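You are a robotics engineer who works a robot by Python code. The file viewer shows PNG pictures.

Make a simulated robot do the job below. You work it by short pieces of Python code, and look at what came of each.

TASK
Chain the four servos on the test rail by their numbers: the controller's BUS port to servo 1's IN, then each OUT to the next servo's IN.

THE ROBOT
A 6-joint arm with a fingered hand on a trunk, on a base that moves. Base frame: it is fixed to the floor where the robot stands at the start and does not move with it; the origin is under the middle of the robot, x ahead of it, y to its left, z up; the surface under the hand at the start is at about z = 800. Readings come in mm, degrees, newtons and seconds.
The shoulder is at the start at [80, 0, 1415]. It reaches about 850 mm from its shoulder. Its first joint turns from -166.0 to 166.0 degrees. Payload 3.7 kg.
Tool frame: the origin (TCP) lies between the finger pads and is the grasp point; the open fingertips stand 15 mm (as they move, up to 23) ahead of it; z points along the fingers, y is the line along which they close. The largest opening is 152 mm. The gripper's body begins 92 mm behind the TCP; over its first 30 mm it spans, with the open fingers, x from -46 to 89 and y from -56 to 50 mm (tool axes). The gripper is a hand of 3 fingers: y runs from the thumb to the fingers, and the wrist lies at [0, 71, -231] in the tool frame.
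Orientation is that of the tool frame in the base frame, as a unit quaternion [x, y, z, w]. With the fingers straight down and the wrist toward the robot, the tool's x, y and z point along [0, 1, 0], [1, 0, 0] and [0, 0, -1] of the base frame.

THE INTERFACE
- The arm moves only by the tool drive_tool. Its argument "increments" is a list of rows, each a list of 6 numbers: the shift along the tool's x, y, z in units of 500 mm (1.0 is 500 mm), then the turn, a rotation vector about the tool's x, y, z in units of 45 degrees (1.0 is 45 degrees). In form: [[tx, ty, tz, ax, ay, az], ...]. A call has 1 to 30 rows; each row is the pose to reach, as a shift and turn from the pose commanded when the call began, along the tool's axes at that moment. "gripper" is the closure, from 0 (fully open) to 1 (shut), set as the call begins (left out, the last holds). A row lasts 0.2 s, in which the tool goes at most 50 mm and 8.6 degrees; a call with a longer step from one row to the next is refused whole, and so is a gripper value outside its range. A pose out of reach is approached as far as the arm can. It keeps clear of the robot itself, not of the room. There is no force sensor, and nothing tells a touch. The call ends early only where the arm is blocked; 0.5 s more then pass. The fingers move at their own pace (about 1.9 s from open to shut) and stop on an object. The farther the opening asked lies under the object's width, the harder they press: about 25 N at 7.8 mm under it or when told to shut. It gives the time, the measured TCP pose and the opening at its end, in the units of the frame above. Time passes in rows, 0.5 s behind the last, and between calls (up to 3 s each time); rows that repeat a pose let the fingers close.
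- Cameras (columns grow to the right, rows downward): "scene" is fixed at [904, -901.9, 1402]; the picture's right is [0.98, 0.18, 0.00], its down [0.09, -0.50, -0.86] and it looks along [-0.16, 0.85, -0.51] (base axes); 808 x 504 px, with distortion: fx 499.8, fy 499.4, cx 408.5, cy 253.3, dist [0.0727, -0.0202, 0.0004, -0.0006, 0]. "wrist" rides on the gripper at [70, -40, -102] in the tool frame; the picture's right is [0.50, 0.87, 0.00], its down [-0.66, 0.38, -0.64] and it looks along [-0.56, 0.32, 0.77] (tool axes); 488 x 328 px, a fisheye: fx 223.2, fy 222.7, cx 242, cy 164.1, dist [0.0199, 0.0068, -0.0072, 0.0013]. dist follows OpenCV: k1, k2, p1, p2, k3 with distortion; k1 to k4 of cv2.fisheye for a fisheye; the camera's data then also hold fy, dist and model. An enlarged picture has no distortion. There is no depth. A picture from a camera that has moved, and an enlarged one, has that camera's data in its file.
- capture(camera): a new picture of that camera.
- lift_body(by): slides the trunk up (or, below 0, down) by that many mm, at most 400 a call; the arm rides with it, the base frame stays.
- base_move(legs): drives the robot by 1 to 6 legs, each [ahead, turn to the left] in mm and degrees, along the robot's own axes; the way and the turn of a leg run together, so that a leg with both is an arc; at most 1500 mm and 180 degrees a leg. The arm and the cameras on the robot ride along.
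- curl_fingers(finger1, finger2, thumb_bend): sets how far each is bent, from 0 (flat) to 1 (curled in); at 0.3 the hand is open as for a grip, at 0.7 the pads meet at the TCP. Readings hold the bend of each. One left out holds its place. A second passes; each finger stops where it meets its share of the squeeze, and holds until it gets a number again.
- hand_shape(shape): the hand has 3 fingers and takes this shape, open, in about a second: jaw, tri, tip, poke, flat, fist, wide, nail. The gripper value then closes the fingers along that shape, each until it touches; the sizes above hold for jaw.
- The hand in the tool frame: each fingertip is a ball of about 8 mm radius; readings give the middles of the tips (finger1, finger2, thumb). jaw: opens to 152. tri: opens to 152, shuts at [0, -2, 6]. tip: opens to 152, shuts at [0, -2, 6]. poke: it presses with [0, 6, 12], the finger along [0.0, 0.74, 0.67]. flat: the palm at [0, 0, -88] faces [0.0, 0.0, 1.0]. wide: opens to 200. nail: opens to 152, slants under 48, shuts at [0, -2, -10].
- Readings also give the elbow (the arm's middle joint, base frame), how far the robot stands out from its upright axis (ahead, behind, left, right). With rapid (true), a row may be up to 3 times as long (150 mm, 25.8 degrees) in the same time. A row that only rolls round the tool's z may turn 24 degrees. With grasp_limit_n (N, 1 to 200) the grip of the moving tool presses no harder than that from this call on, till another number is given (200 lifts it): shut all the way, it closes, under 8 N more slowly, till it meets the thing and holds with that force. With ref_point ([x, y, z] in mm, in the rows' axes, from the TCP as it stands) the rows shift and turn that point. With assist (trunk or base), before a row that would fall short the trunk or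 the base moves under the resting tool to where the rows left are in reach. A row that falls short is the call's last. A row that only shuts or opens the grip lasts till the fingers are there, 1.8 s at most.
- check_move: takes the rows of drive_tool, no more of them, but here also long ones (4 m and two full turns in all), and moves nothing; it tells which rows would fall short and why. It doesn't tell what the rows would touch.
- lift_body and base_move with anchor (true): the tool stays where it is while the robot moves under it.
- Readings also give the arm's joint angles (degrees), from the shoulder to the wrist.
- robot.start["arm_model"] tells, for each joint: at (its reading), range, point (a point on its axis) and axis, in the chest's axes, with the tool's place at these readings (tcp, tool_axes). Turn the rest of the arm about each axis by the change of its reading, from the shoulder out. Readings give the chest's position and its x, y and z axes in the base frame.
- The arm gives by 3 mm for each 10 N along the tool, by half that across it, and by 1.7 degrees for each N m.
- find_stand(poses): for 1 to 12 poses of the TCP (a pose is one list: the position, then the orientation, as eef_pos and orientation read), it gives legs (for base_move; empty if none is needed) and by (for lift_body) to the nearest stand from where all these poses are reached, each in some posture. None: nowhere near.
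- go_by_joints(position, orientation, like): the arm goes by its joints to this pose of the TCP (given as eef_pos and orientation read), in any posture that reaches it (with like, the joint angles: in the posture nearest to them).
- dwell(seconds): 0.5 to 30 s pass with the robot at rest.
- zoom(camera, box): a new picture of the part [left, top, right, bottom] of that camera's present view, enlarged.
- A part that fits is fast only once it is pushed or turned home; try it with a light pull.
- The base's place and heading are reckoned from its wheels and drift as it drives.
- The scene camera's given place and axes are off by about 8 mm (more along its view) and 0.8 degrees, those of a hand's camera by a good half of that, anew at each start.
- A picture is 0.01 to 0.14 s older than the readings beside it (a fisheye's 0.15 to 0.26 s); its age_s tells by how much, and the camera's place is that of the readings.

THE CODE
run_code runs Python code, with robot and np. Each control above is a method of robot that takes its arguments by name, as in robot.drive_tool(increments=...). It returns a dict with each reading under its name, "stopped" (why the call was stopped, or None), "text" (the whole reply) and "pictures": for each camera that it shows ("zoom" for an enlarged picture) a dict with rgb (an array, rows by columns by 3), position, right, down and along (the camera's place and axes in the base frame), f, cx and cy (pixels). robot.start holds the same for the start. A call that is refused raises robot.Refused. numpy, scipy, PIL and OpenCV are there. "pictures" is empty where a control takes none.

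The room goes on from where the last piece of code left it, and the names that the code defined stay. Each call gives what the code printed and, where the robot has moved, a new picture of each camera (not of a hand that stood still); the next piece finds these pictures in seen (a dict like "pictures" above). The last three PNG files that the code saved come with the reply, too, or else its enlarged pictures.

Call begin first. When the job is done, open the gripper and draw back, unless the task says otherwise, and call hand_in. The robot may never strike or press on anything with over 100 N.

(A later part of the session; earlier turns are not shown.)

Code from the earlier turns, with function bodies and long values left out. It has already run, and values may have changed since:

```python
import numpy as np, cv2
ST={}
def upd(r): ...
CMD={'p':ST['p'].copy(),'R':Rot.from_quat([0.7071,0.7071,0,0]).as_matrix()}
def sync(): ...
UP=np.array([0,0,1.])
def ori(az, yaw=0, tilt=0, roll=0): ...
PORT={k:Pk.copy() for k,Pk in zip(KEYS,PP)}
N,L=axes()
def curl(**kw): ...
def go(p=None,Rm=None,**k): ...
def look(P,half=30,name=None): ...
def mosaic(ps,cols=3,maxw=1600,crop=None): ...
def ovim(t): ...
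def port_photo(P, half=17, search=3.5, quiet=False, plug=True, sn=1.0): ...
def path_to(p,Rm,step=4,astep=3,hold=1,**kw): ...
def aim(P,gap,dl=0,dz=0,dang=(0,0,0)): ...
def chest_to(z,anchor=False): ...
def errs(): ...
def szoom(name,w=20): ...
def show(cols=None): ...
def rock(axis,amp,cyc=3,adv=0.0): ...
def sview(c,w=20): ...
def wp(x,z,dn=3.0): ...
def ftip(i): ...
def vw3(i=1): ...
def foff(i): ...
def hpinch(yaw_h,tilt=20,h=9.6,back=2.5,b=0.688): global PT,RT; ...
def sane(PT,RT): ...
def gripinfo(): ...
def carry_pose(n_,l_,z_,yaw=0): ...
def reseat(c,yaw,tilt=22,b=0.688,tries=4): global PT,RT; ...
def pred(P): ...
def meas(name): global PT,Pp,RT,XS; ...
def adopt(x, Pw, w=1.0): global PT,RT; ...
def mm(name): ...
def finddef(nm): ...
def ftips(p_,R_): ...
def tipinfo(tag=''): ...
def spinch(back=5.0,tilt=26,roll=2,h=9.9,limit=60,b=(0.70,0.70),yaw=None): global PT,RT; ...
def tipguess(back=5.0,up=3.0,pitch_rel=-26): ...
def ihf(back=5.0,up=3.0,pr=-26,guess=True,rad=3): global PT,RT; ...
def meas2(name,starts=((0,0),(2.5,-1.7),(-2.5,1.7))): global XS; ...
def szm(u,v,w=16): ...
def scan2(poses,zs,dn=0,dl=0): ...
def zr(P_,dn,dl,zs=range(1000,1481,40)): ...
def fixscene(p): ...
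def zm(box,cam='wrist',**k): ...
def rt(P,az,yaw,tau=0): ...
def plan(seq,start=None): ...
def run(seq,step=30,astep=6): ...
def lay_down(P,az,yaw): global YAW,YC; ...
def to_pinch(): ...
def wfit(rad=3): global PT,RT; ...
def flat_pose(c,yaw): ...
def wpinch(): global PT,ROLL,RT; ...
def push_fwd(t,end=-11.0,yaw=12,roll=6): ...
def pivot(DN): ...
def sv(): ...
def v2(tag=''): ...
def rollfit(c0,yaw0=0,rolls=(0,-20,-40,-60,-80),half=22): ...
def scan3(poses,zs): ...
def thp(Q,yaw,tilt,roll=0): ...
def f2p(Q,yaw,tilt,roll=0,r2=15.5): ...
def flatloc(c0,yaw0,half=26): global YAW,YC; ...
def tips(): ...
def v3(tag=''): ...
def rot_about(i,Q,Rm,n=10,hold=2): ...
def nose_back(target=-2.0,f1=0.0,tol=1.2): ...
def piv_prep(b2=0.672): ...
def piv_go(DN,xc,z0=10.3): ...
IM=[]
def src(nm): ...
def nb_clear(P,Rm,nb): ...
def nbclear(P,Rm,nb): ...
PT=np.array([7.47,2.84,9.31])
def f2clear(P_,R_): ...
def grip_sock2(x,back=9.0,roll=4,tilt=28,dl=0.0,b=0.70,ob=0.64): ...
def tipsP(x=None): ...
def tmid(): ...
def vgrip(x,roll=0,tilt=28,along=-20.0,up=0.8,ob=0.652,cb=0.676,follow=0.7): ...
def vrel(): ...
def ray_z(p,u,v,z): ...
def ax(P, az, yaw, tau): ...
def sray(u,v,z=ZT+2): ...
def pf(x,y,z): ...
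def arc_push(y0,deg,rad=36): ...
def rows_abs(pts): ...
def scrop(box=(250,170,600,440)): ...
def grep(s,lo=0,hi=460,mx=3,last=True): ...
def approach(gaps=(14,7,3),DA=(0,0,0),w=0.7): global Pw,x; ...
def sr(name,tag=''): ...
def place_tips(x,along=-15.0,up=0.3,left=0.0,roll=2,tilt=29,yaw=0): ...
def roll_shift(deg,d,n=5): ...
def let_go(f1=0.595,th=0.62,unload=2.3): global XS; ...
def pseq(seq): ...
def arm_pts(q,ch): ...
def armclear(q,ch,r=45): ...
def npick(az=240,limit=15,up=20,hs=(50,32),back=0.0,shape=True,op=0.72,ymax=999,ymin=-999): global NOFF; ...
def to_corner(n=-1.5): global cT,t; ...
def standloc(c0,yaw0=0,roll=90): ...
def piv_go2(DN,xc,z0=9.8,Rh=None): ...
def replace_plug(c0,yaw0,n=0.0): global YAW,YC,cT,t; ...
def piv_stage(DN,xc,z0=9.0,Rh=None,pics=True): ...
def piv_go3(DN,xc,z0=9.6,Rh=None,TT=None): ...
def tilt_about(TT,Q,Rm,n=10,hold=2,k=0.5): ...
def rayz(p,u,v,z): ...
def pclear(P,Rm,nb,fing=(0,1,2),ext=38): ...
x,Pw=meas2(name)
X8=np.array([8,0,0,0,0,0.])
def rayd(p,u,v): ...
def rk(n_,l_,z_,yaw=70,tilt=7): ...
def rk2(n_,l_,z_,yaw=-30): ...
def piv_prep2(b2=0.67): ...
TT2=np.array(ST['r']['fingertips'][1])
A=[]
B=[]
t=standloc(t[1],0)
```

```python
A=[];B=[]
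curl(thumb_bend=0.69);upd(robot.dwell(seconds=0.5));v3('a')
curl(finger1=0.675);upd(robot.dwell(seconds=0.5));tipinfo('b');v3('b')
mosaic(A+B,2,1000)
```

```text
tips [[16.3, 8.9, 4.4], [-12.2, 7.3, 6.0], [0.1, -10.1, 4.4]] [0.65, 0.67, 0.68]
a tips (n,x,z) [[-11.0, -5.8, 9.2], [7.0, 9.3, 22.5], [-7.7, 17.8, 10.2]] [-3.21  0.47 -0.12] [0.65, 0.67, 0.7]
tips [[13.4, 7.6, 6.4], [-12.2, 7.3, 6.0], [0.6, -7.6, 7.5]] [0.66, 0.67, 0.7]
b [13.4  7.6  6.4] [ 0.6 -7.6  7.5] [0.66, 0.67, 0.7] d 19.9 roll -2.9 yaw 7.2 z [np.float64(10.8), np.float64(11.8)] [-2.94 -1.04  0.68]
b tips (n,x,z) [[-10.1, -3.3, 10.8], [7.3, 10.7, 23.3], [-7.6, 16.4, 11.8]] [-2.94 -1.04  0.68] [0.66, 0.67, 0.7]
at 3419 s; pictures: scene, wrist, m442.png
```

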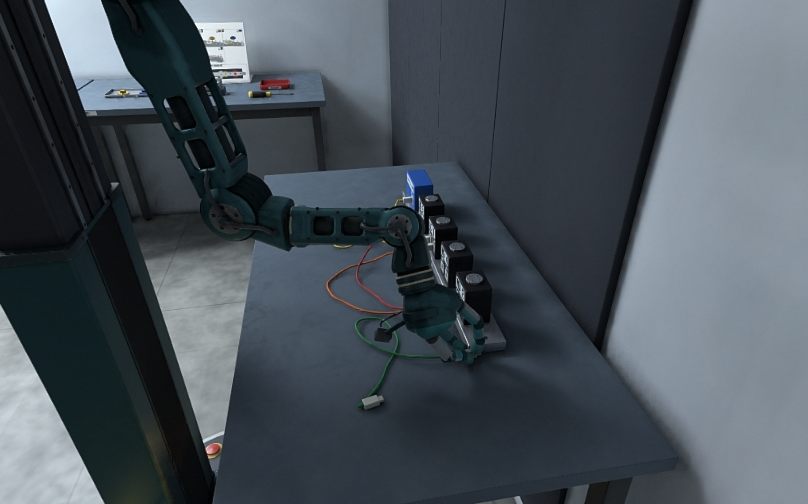

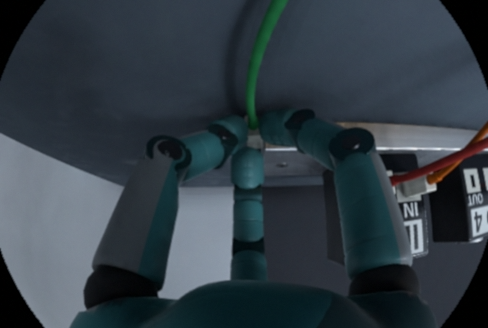

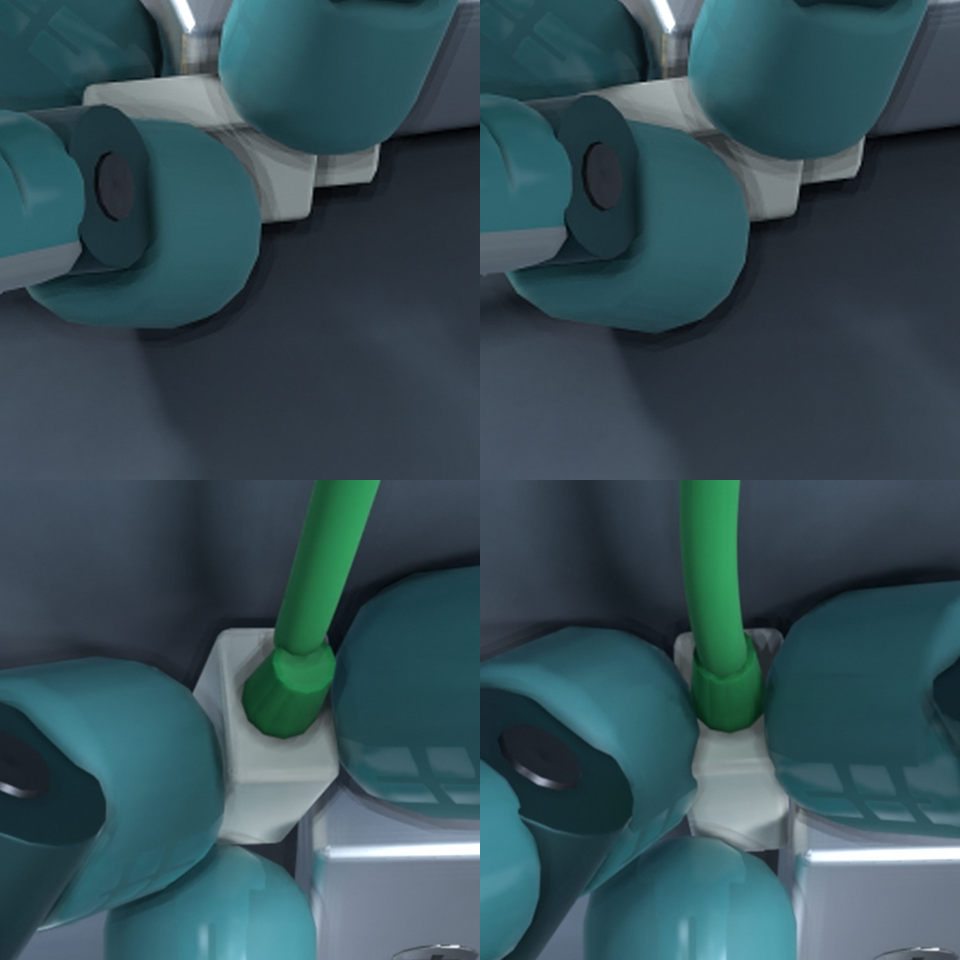

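```python
A=[];B=[]
curl(finger1=0.69,thumb_bend=0.70);upd(robot.dwell(seconds=0.5));tipinfo('sq')
curl(finger2=0.0);upd(robot.dwell(seconds=1.0));tipinfo('f2 open');v3('c')
path_to(CMD['p']-N*14+UP*3-L*2,CMD['R'],step=3,hold=1)
path_to(CMD['p']-N*22+UP*3,CMD['R'],step=4,hold=2);upd(robot.dwell(seconds=1.0));tipinfo('back')
ROLL=90
t=ihf(9.0,3.5,pr=-34)
c=ST['p']+ST['R']@PT
mosaic([A[0],B[0],sview(c,12)['rgb'][14:494,164:644],ovim(t)[4:484,4:484]],cols=2,maxw=1000)
```

```text
tips [[11.6, 7.4, 7.2], [-12.2, 7.3, 6.0], [-0.5, -11.0, 6.9]] [0.66, 0.67, 0.7]
sq [11.6  7.4  7.2] [ -0.5 -11.    6.9] [0.67, 0.67, 0.7] d 22.0 roll -2.4 yaw -0.4 z [np.float64(10.5), np.float64(11.4)] [-3.24  2.3   0.28]
tips [[11.6, 7.4, 7.2], [-59.2, 34.3, 10.5], [-0.5, -11.0, 6.9]] [0.67, 0.38, 0.7]
f2 open [11.6  7.4  7.2] [ -0.5 -11.    6.9] [0.67, 0.3, 0.7] d 22.0 roll -2.2 yaw -0.4 z [np.float64(10.5), np.float64(11.3)] [-3.2   2.4   0.18]
c tips (n,x,z) [[-8.8, -5.6, 10.5], [64.9, 10.6, 62.6], [-8.9, 16.4, 11.3]] [-3.2   2.4   0.18] [0.67, 0.3, 0.7]
back [11.4  6.   8.1] [  0.3 -12.1   8.3] [0.67, 0.02, 0.7] d 21.2 roll -0.2 yaw -1.3 z [np.float64(15.8), np.float64(15.9)] [-0.83  0.88  0.58]
plug [ 686.4  -565.89  814.47] [ 2.66 96.56 -1.95] score 41 [ 0.53  0.77 15.32]
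tips in plug frame (along, up) [[-8.7, 0.7], [-10.2, 3.1]] [11.4  6.   8.1] [  0.3 -12.1   8.3]
at 3427 s; pictures: scene, wrist, m443.png
```

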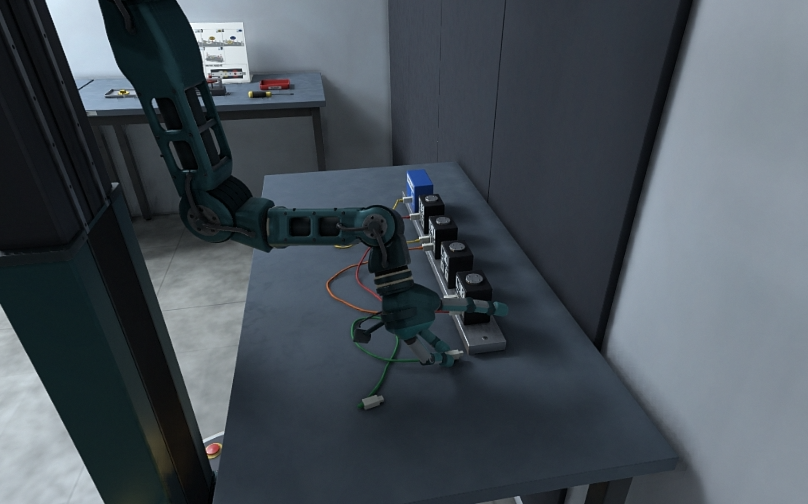

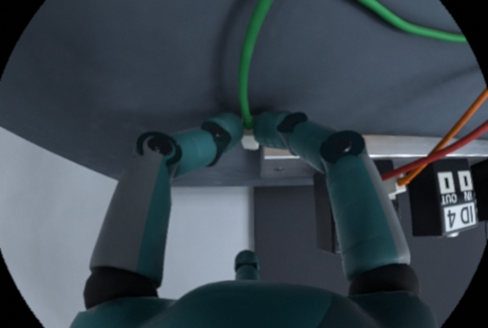

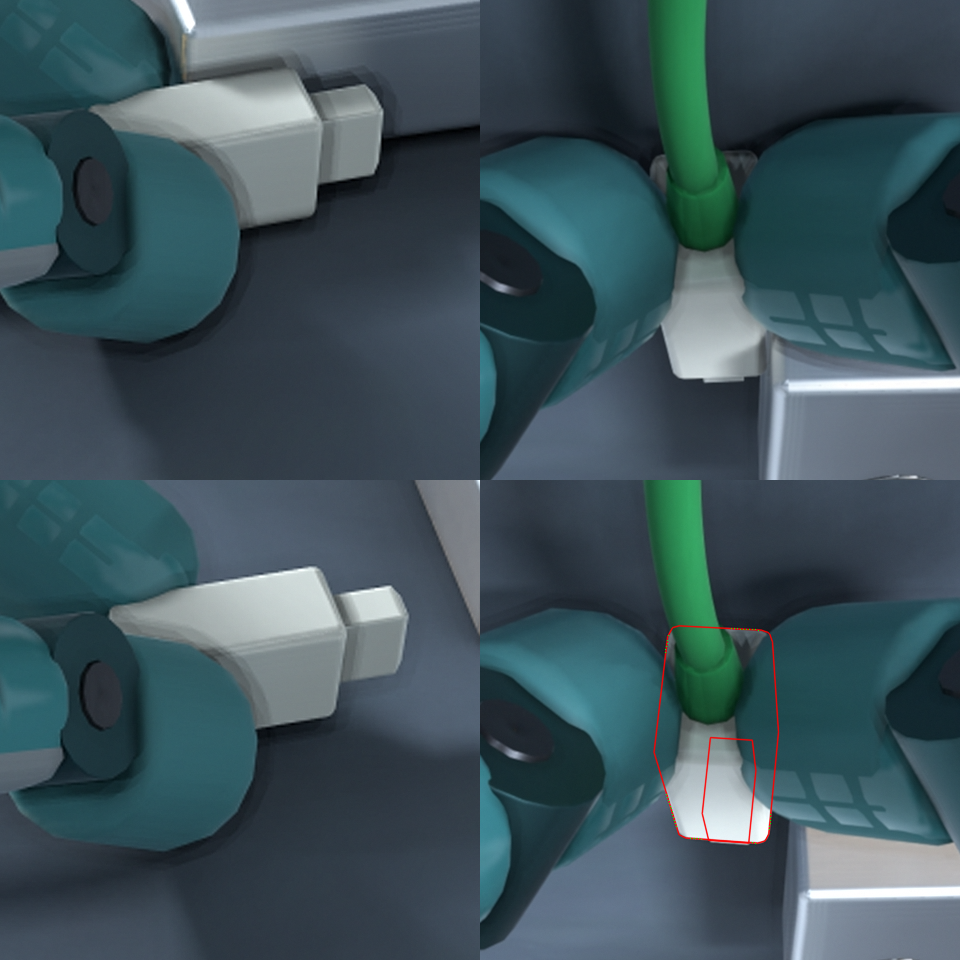

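```python
name='4IN';Pp=PORT[name].copy()
seq=[carry_pose(678,-566,845,0),carry_pose(668,-560,884,0),('c',1435),carry_pose(664,-440,886,0),carry_pose(668,-345,880,0),aim(Pp,22)]
ok,s_=plan(seq);print(ok);assert ok
ok,_=plan([aim(Pp,-10)],s_);print(pclear(*aim(Pp,-10),'1OUT',ext=70),pclear(*aim(Pp,22),'1OUT',ext=70))
path_to(*seq[0],step=6,hold=0);path_to(*seq[1],step=8,hold=1)
chest_to(1435,anchor=True);sync();tipinfo()
C=[]
go(*seq[3],step=14,quiet=True);C.append(scrop((280,190,620,440)));tipinfo()
go(*seq[4],step=12,quiet=True);C.append(scrop((280,190,620,440)));tipinfo()
mosaic(C+[look(ST['p']+ST['R']@PT,24)],3,1800)
```

```text
[ 669 -565  857] err 0.0 [ 16  -4   0 103 -37 -79 -59] clear 36
[ 659 -559  896] err 0.0 [ 15  -5   0 113 -37 -87 -63] clear 60
chest 1435 err 0.0 [ 15  -6   0 104 -38 -79 -58]
[ 655 -439  898] err 0.0 [-12  -7   0 106 -42 -97 -38] clear 56
[ 659 -344  892] err 0.0 [ -30   -1    0   98  -42 -108  -23] clear 55
[ 674 -337  858] err 0.0 [ -30    2    0   87  -41 -101  -18] clear 23
True
[ 706 -337  858] err 0.0 [-27   7   0  81 -41 -99 -19] clear 8
17.8 23.6
tcp(T) [ 659.26 -559.33  895.  ] err [ 0.25 -0.6  -1.37] 0.21 deg q [ 14.8  -6.1   0.  104.3 -37.4 -79.3 -57.6] open 6.4
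chest [ 361.4 -285.9 1435.8]
 [11.4  6.   8.1] [  0.3 -12.1   8.3] [0.67, 0.02, 0.7] d 21.2 roll -6.4 yaw -4.0 z [np.float64(82.4), np.float64(84.8)] [0. 0. 0.]
 [11.4  6.   8.1] [  0.3 -12.1   8.3] [0.68, 0.02, 0.7] d 21.2 roll -6.6 yaw -3.6 z [np.float64(86.2), np.float64(88.6)] [-1.52  0.87  0.43]
 [11.4  6.   8.1] [  0.3 -12.1   8.3] [0.68, 0.02, 0.7] d 21.2 roll -6.7 yaw -3.9 z [np.float64(81.4), np.float64(83.9)] [-0.47  1.9   1.63]
at 3437 s; pictures: scene, wrist, m444.png
```

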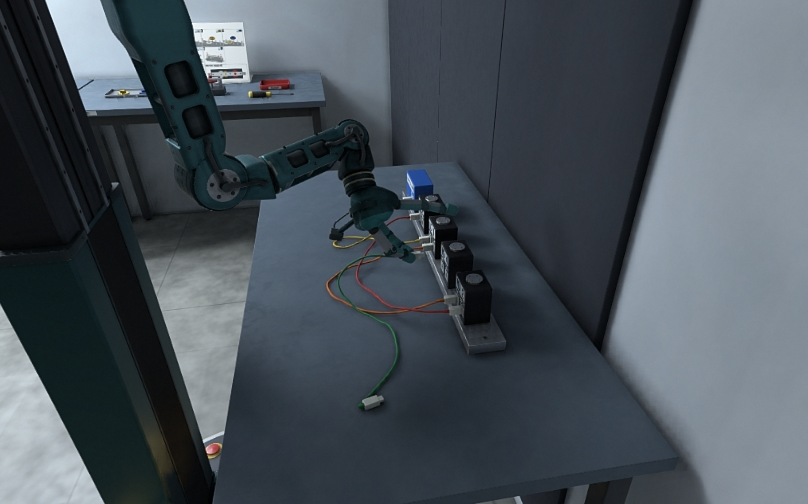

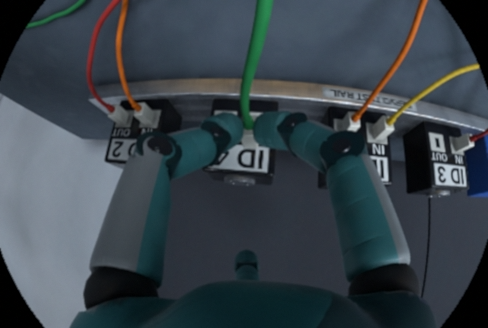

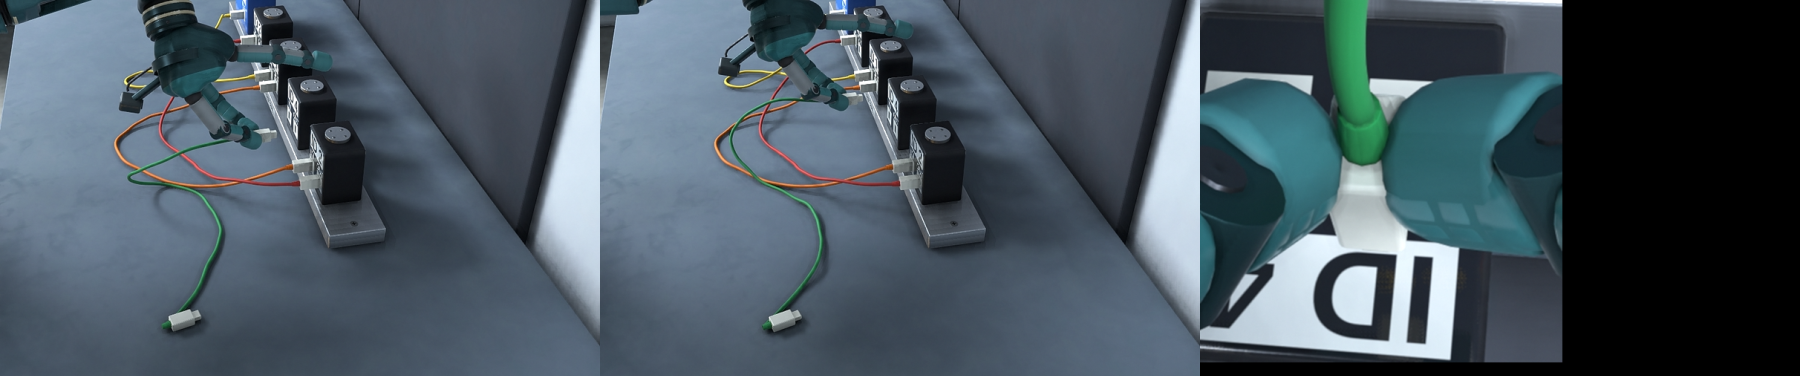

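```python
path_to(*aim(Pp,22),step=5,hold=2);upd(robot.dwell(seconds=0.6));tipinfo()
t=ihf(guess=False)
path_to(*aim(Pp,20),step=3,hold=2);upd(robot.dwell(seconds=0.6))
Pp=port_photo(PORT[name])
IM.clear();IM.append([ovim(t)[4:484,4:484],szoom(name)['rgb'][14:494,164:644]])
approach((13,7,3))
show()
```

```text
[11.4  6.   8.1] [  0.3 -12.1   8.3] [0.68, 0.02, 0.7] d 21.2 roll -6.6 yaw -3.6 z [np.float64(45.7), np.float64(48.1)] [-1.22  0.72 -0.17]
plug [ 682.11 -336.74  847.71] [-2.47 92.   -6.11] score 26 [-0.29  2.4  14.1 ]
tips in plug frame (along, up) [[-9.7, -2.5], [-10.3, 0.6]] [11.4  6.   8.1] [  0.3 -12.1   8.3]
port offset [ 1.86 -2.59 -0.22] corr 0.92 40 med px 0.18
4IN depth -11.4  l 0.9 z 1.4  yaw 3.6 pitch 6.6 roll -1.6 score 69 [32, 62] port [ 2.  -1.8 -0.2]
    pred [-13.  -0.   0.  -0.  -0.   0.] [-2.22  1.6   0.21]
4IN depth -7.3  l 0.2 z -0.6  yaw 2.2 pitch 4.2 roll -4.2 score 47 [29, 59] port [ 1.9 -2.3 -0.1]
    pred [-7. -0.  0. -0. -0.  0.] [-3.32  1.49  0.15]
4IN depth -3.0  l -0.4 z 0.5  yaw 1.4 pitch 5.7 roll -0.0 score 62 [36, 39] port [ 1.9 -2.1 -0.3]
    pred [-3. -0.  0.  0.  0.  0.] [-2.    0.68  0.49]
at 3446 s; pictures: scene, wrist, m445.png
```

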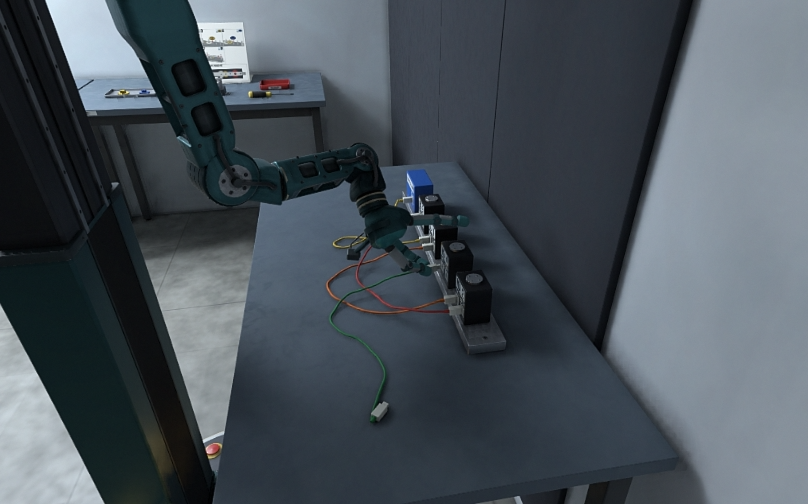

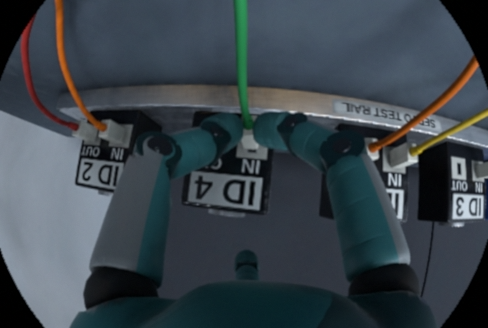

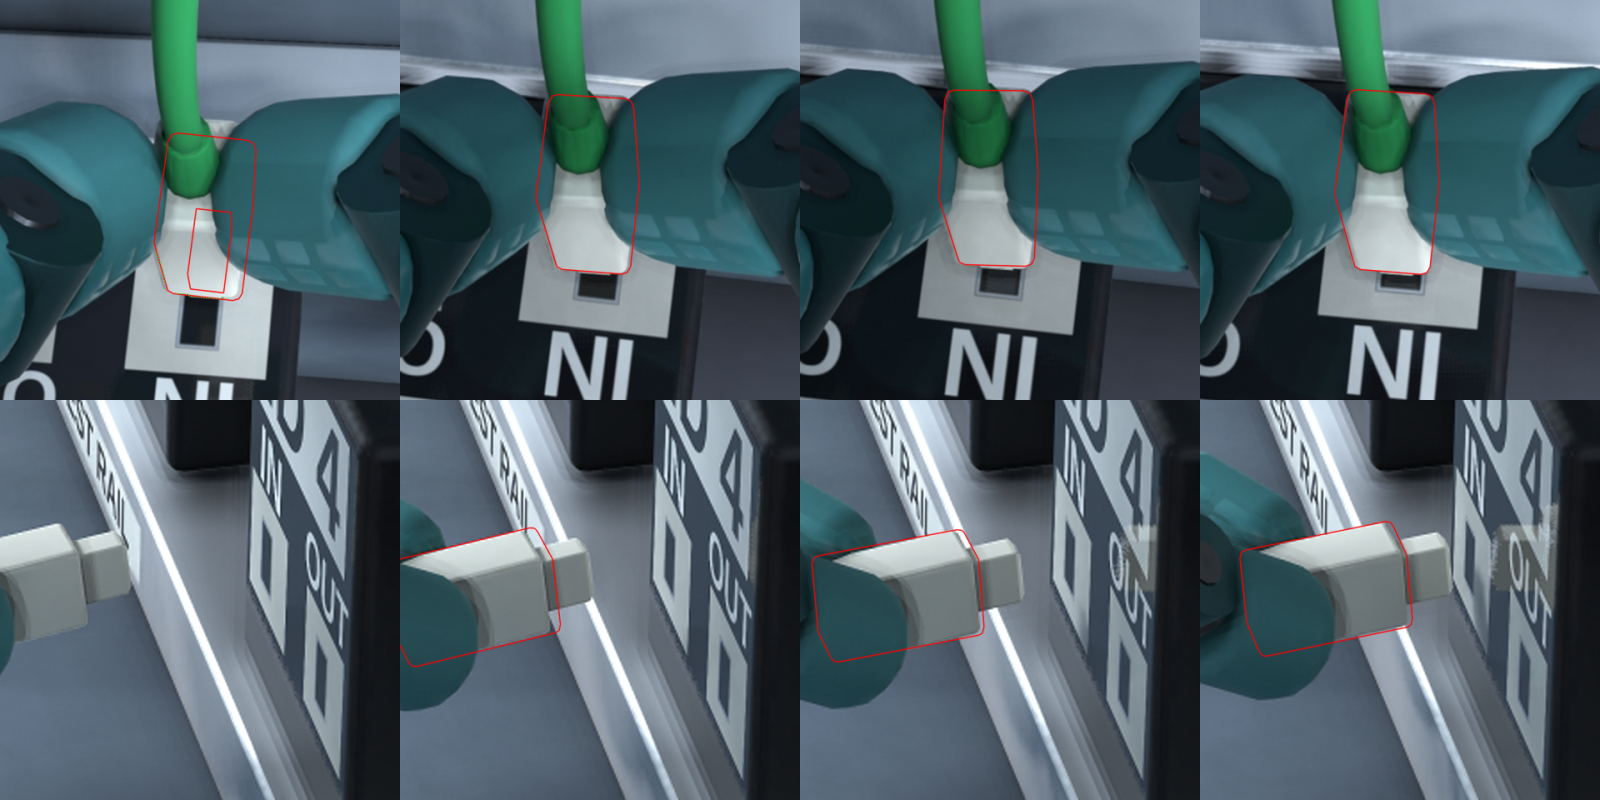

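```python
IM.clear()
x1=x.copy();x1[5]=-1;x1[4]=5.0;x1[3]=1.5;adopt(x1,Pw,1.0)
path_to(CMD['p']-N*3,CMD['R'],hold=0)
approach((6,3))
path_to(*aim(Pp,1.5),step=1.5,hold=2);upd(robot.dwell(seconds=0.5));x,Pw=meas2(name)
sr(name);show()
```

```text
4IN depth -7.8  l -0.1 z 2.0  yaw -1.1 pitch 4.5 roll 0.0 score 73 [64, 40] port [ 1.7 -2.2 -0.8]
    pred [-6.  0.  0. -0. -0.  0.] [-1.5   1.63  0.56]
4IN depth -3.1  l -0.2 z -1.2  yaw -0.0 pitch -2.0 roll 0.3 score 52 [42, 26] port [ 1.7 -1.8 -0.2]
    pred [-3. -0.  0. -0.  0.  0.] [-1.89  0.88  0.4 ]
4IN depth 0.0  l -0.1 z 0.1  yaw 1.1 pitch 1.0 roll 0.6 score 58 [40, 30] port [ 1.8 -1.6 -0.8]
    pred [-1.5 -0.   0.   0.  -0.   0. ] [-2.23  1.46  0.13]
     [-2.23  1.46  0.13] [11.4, 6.0, 8.1] [0.3, -12.1, 8.3]
at 3451 s; pictures: scene, wrist, m446.png
```

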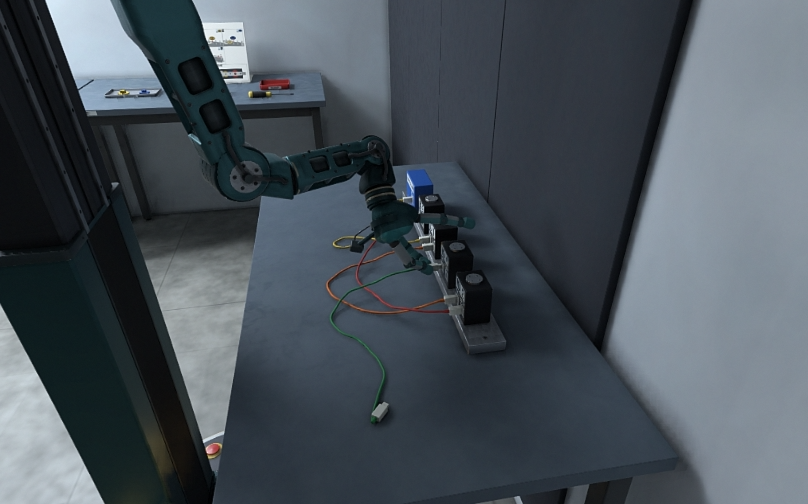

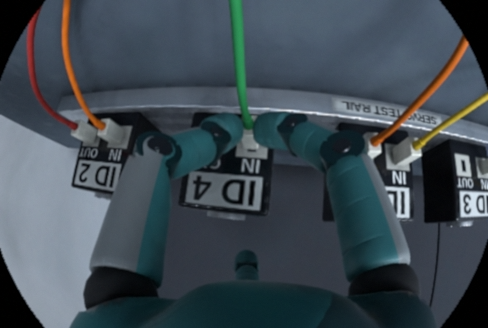

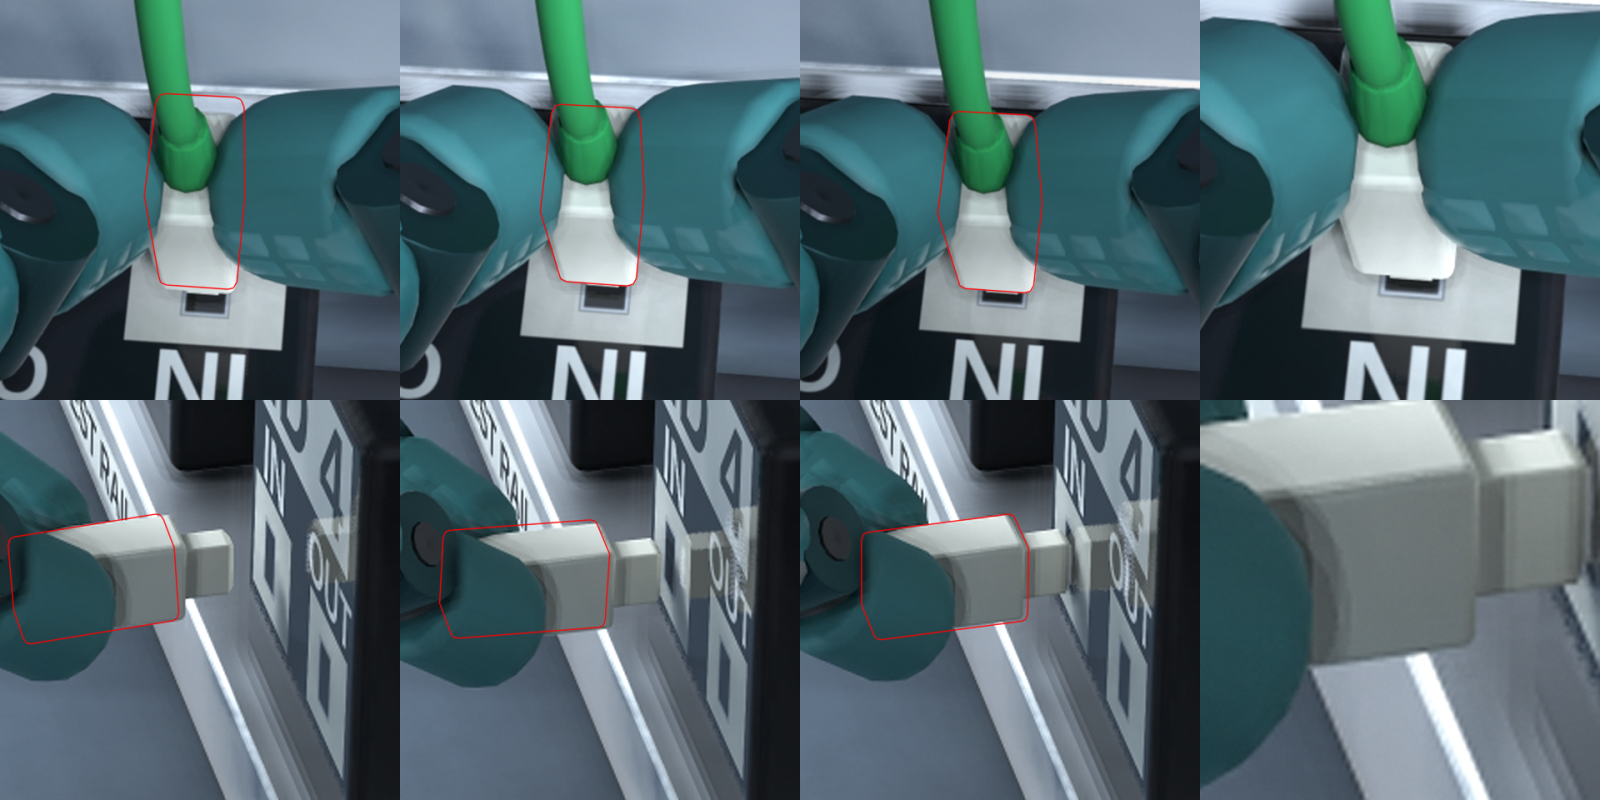

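```python
s=szoom(name);mosaic([cv2.resize(s['rgb'][134:334,380:580],(800,800),interpolation=cv2.INTER_CUBIC),cv2.resize(look(Pp,14)['rgb'],(800,800))],2,1600)
```

```text
at 3451 s; pictures: m447.png
```

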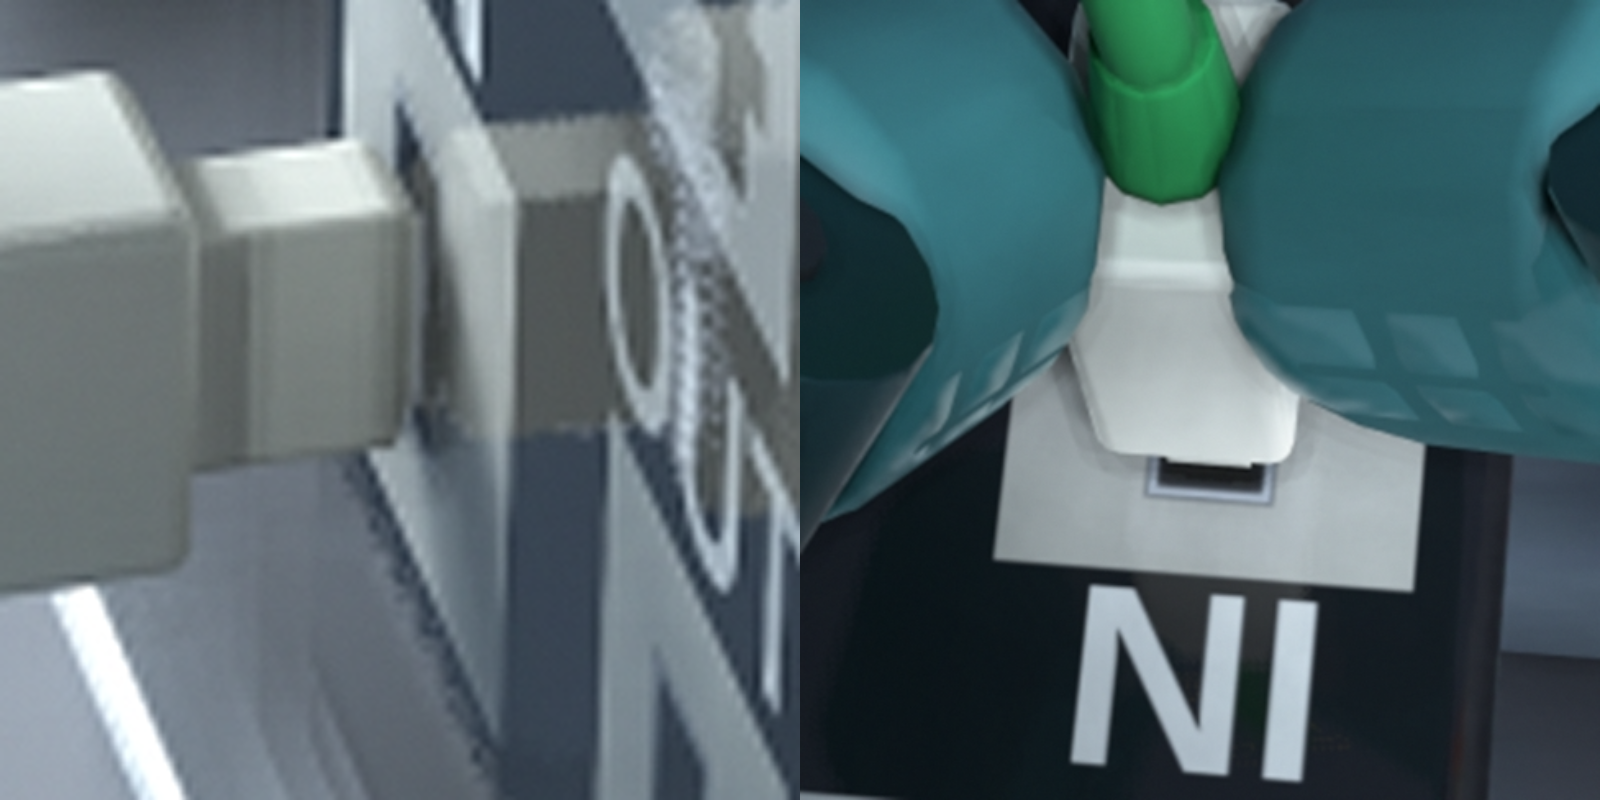

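```python
IM.clear()
def sr(name,tag=''):
    s=szoom(name);cr=s['rgb'][134:374,300:540] if name[0] in '24' else s['rgb'][154:354,290:490]
    IM.append([look(Pp-N*12,17)['rgb'][4:484,4:484],cv2.resize(cr,(480,480),interpolation=cv2.INTER_CUBIC)]);tp=ST['r']['fingertips'];print('   ',tag,errs()[0],tp[0],tp[2])
path_to(CMD['p']+N*2.8+UP*0.2,CMD['R'],step=1.2,hold=2);upd(robot.dwell(seconds=0.5));sr(name,'a')
path_to(CMD['p']+N*2.2,CMD['R'],step=1.2,hold=2);upd(robot.dwell(seconds=0.5));sr(name,'b')
show()
```

```text
a [-2.23  0.67  1.03] [11.4, 6.0, 8.1] [0.3, -12.1, 8.3]
    b [-4.1   2.05  0.53] [11.4, 6.0, 8.1] [0.3, -12.1, 8.3]
at 3454 s; pictures: scene, wrist, m448.png
```

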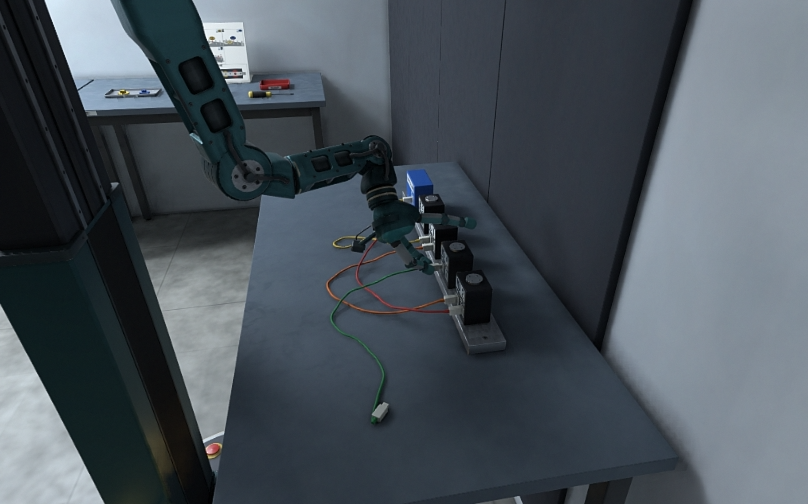

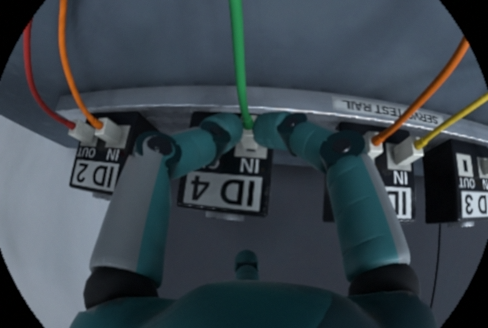

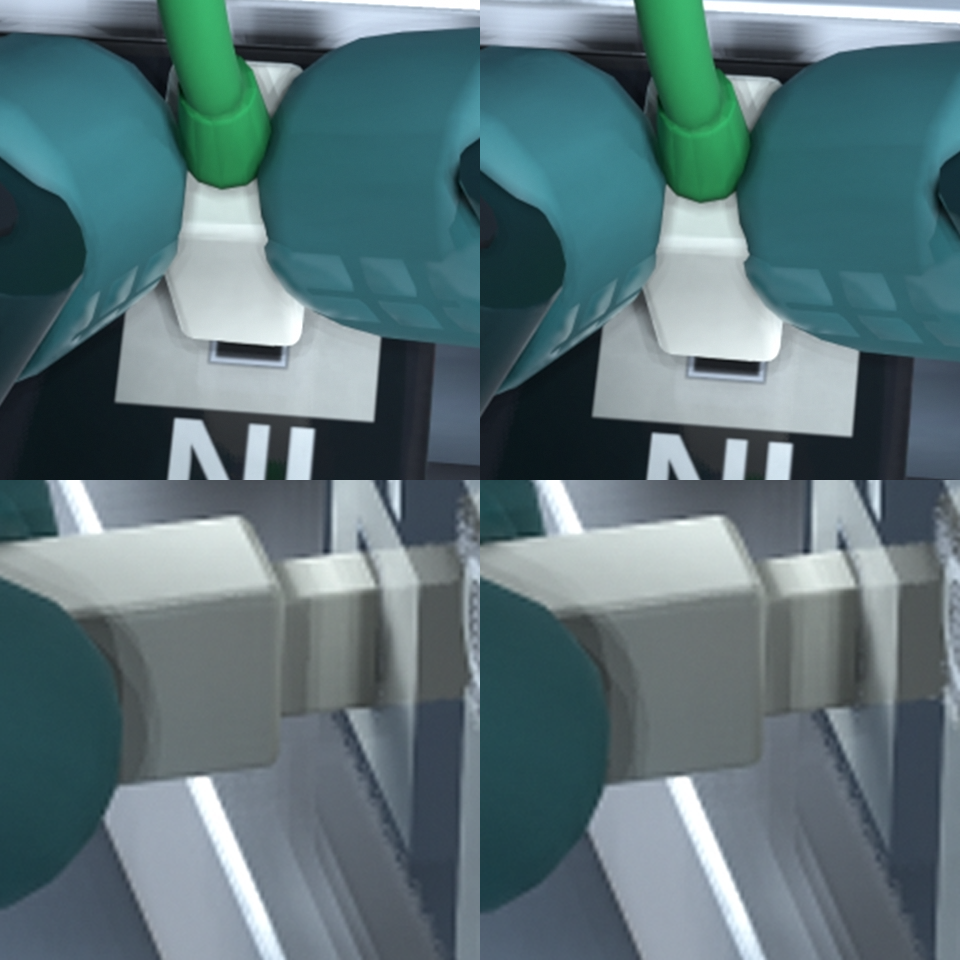

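```python
IM.clear()
rock(L,2.0,4,0.3);upd(robot.dwell(seconds=0.5));sr(name,'a')
rock(L,2.2,4,0.9);upd(robot.dwell(seconds=0.5));sr(name,'b');print(tipsP(X8))
show()
```

```text
a [-3.82  1.07  0.93] [10.3, 7.4, 6.3] [0.3, -12.1, 8.3]
    b [-2.34  1.1   0.53] [10.3, 7.4, 6.3] [0.3, -12.1, 8.3]
[[-14.2, 3.4, 12.8], [-15.8, 3.6, -9.1]]
at 3466 s; pictures: scene, wrist, m449.png
```

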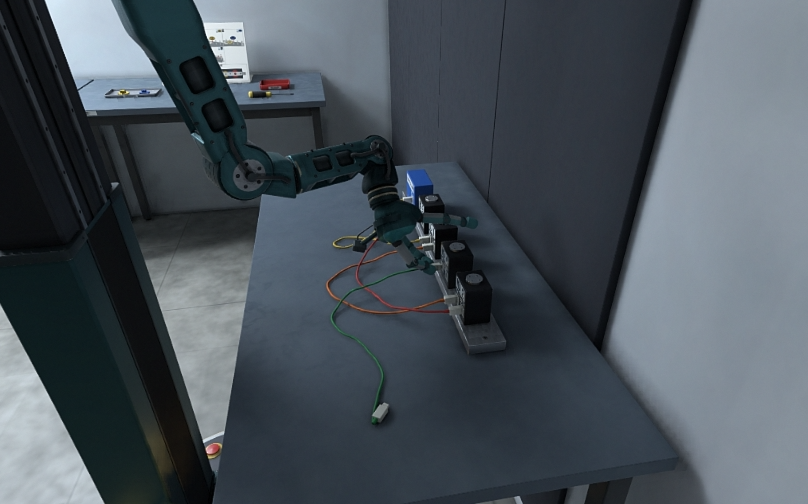

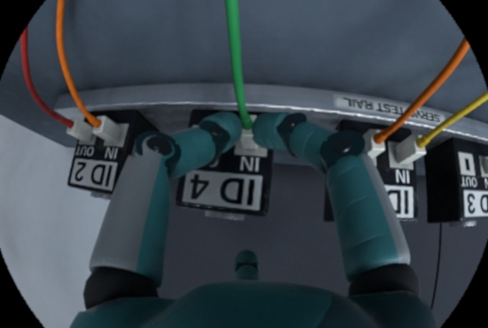

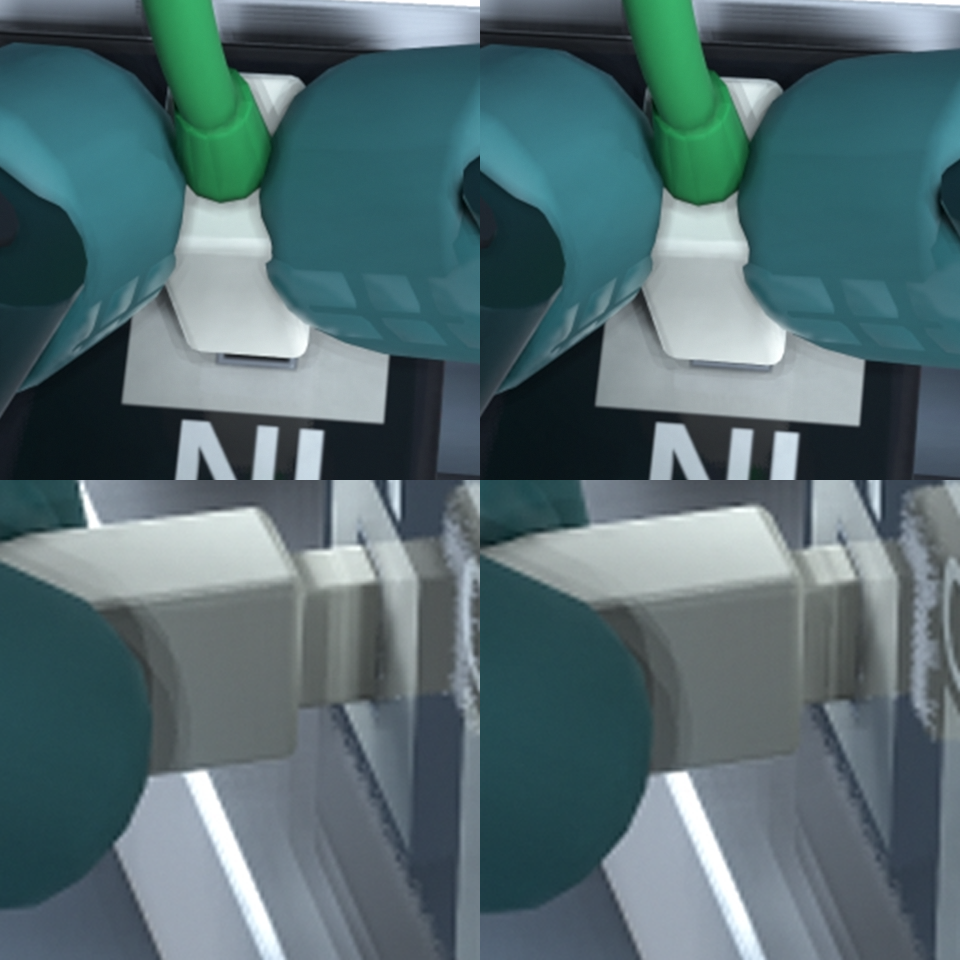

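```python
IM.clear()
for k in range(3):
    rock(L,2.2,4,1.6);upd(robot.dwell(seconds=0.5));sr(name,str(k));print(tipsP(X8))
show()
```

```text
0 [-2.84 -0.74  0.83] [10.3, 7.4, 6.3] [0.3, -13.2, 8.0]
[[-13.1, 3.7, 11.0], [-15.4, 3.9, -11.8]]
    1 [-3.21  0.18 -0.37] [10.3, 7.4, 6.3] [0.3, -13.2, 8.0]
[[-11.9, 2.5, 11.9], [-14.2, 2.7, -10.9]]
    2 [-0.9   1.11  1.53] [11.2, 5.9, 6.7] [-0.5, -11.5, 8.0]
[[-9.1, 3.3, 12.0], [-8.9, 5.4, -8.9]]
at 3484 s; pictures: scene, wrist, m450.png
```

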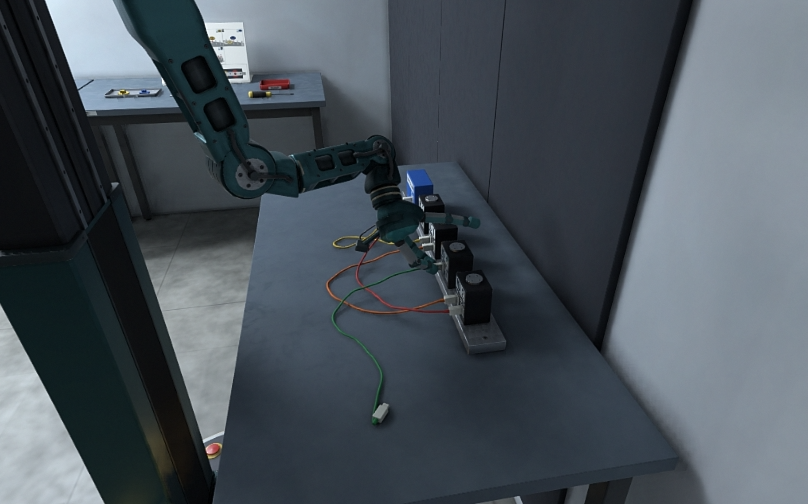

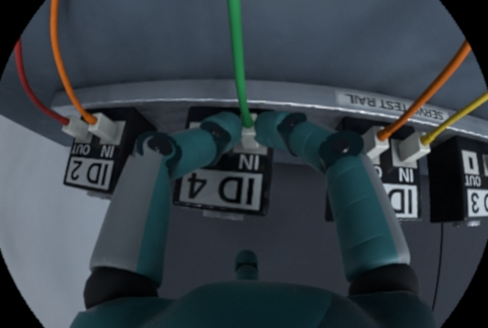

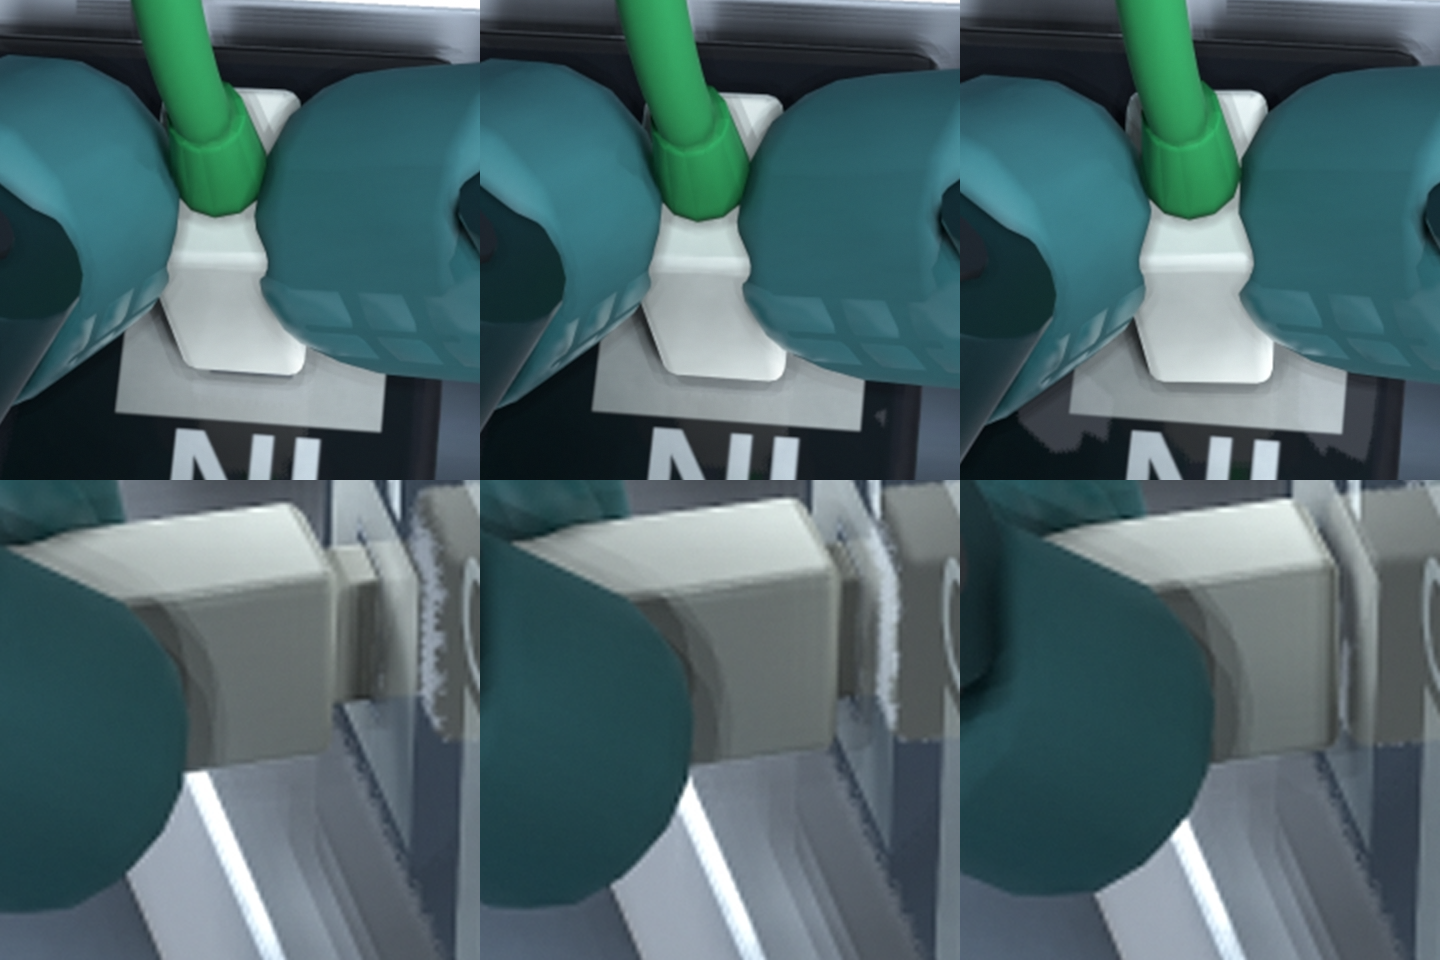

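```python
IM.clear()
for k in range(2):
    rock(L,2.0,4,1.5);upd(robot.dwell(seconds=0.5));sr(name,str(k));print(tipsP(X8))
let_go(f1=0.61,th=0.62,unload=2.0)
show()
```

```text
0 [-2.7   1.44  1.03] [9.9, 6.0, 6.5] [0.3, -13.4, 7.8]
[[-8.6, 3.7, 11.8], [-10.8, 4.2, -9.8]]
    1 [-3.72  1.58  0.93] [9.9, 6.0, 6.5] [0.3, -13.4, 7.8]
[[-8.1, 3.6, 11.9], [-10.3, 4.1, -9.7]]
tips [[21.3, 13.1, 6.2], [-98.8, 56.8, -12.1], [0.1, -25.4, 5.9]] [0.61, 0.02, 0.61]
4IN depth 8.1  l -0.1 z 0.3  yaw 1.1 pitch -0.2 roll 0.3 score 206 [150, 89] port [ 1.  -1.3 -0.4]
    free [-0.7   1.21 -0.45] [21.3, 13.1, 6.2] [0.1, -22.8, 5.9]
     [-0.7   1.21 -0.45] [21.3, 13.1, 6.2] [0.1, -22.8, 5.9]
at 3502 s; pictures: scene, wrist, m451.png
```

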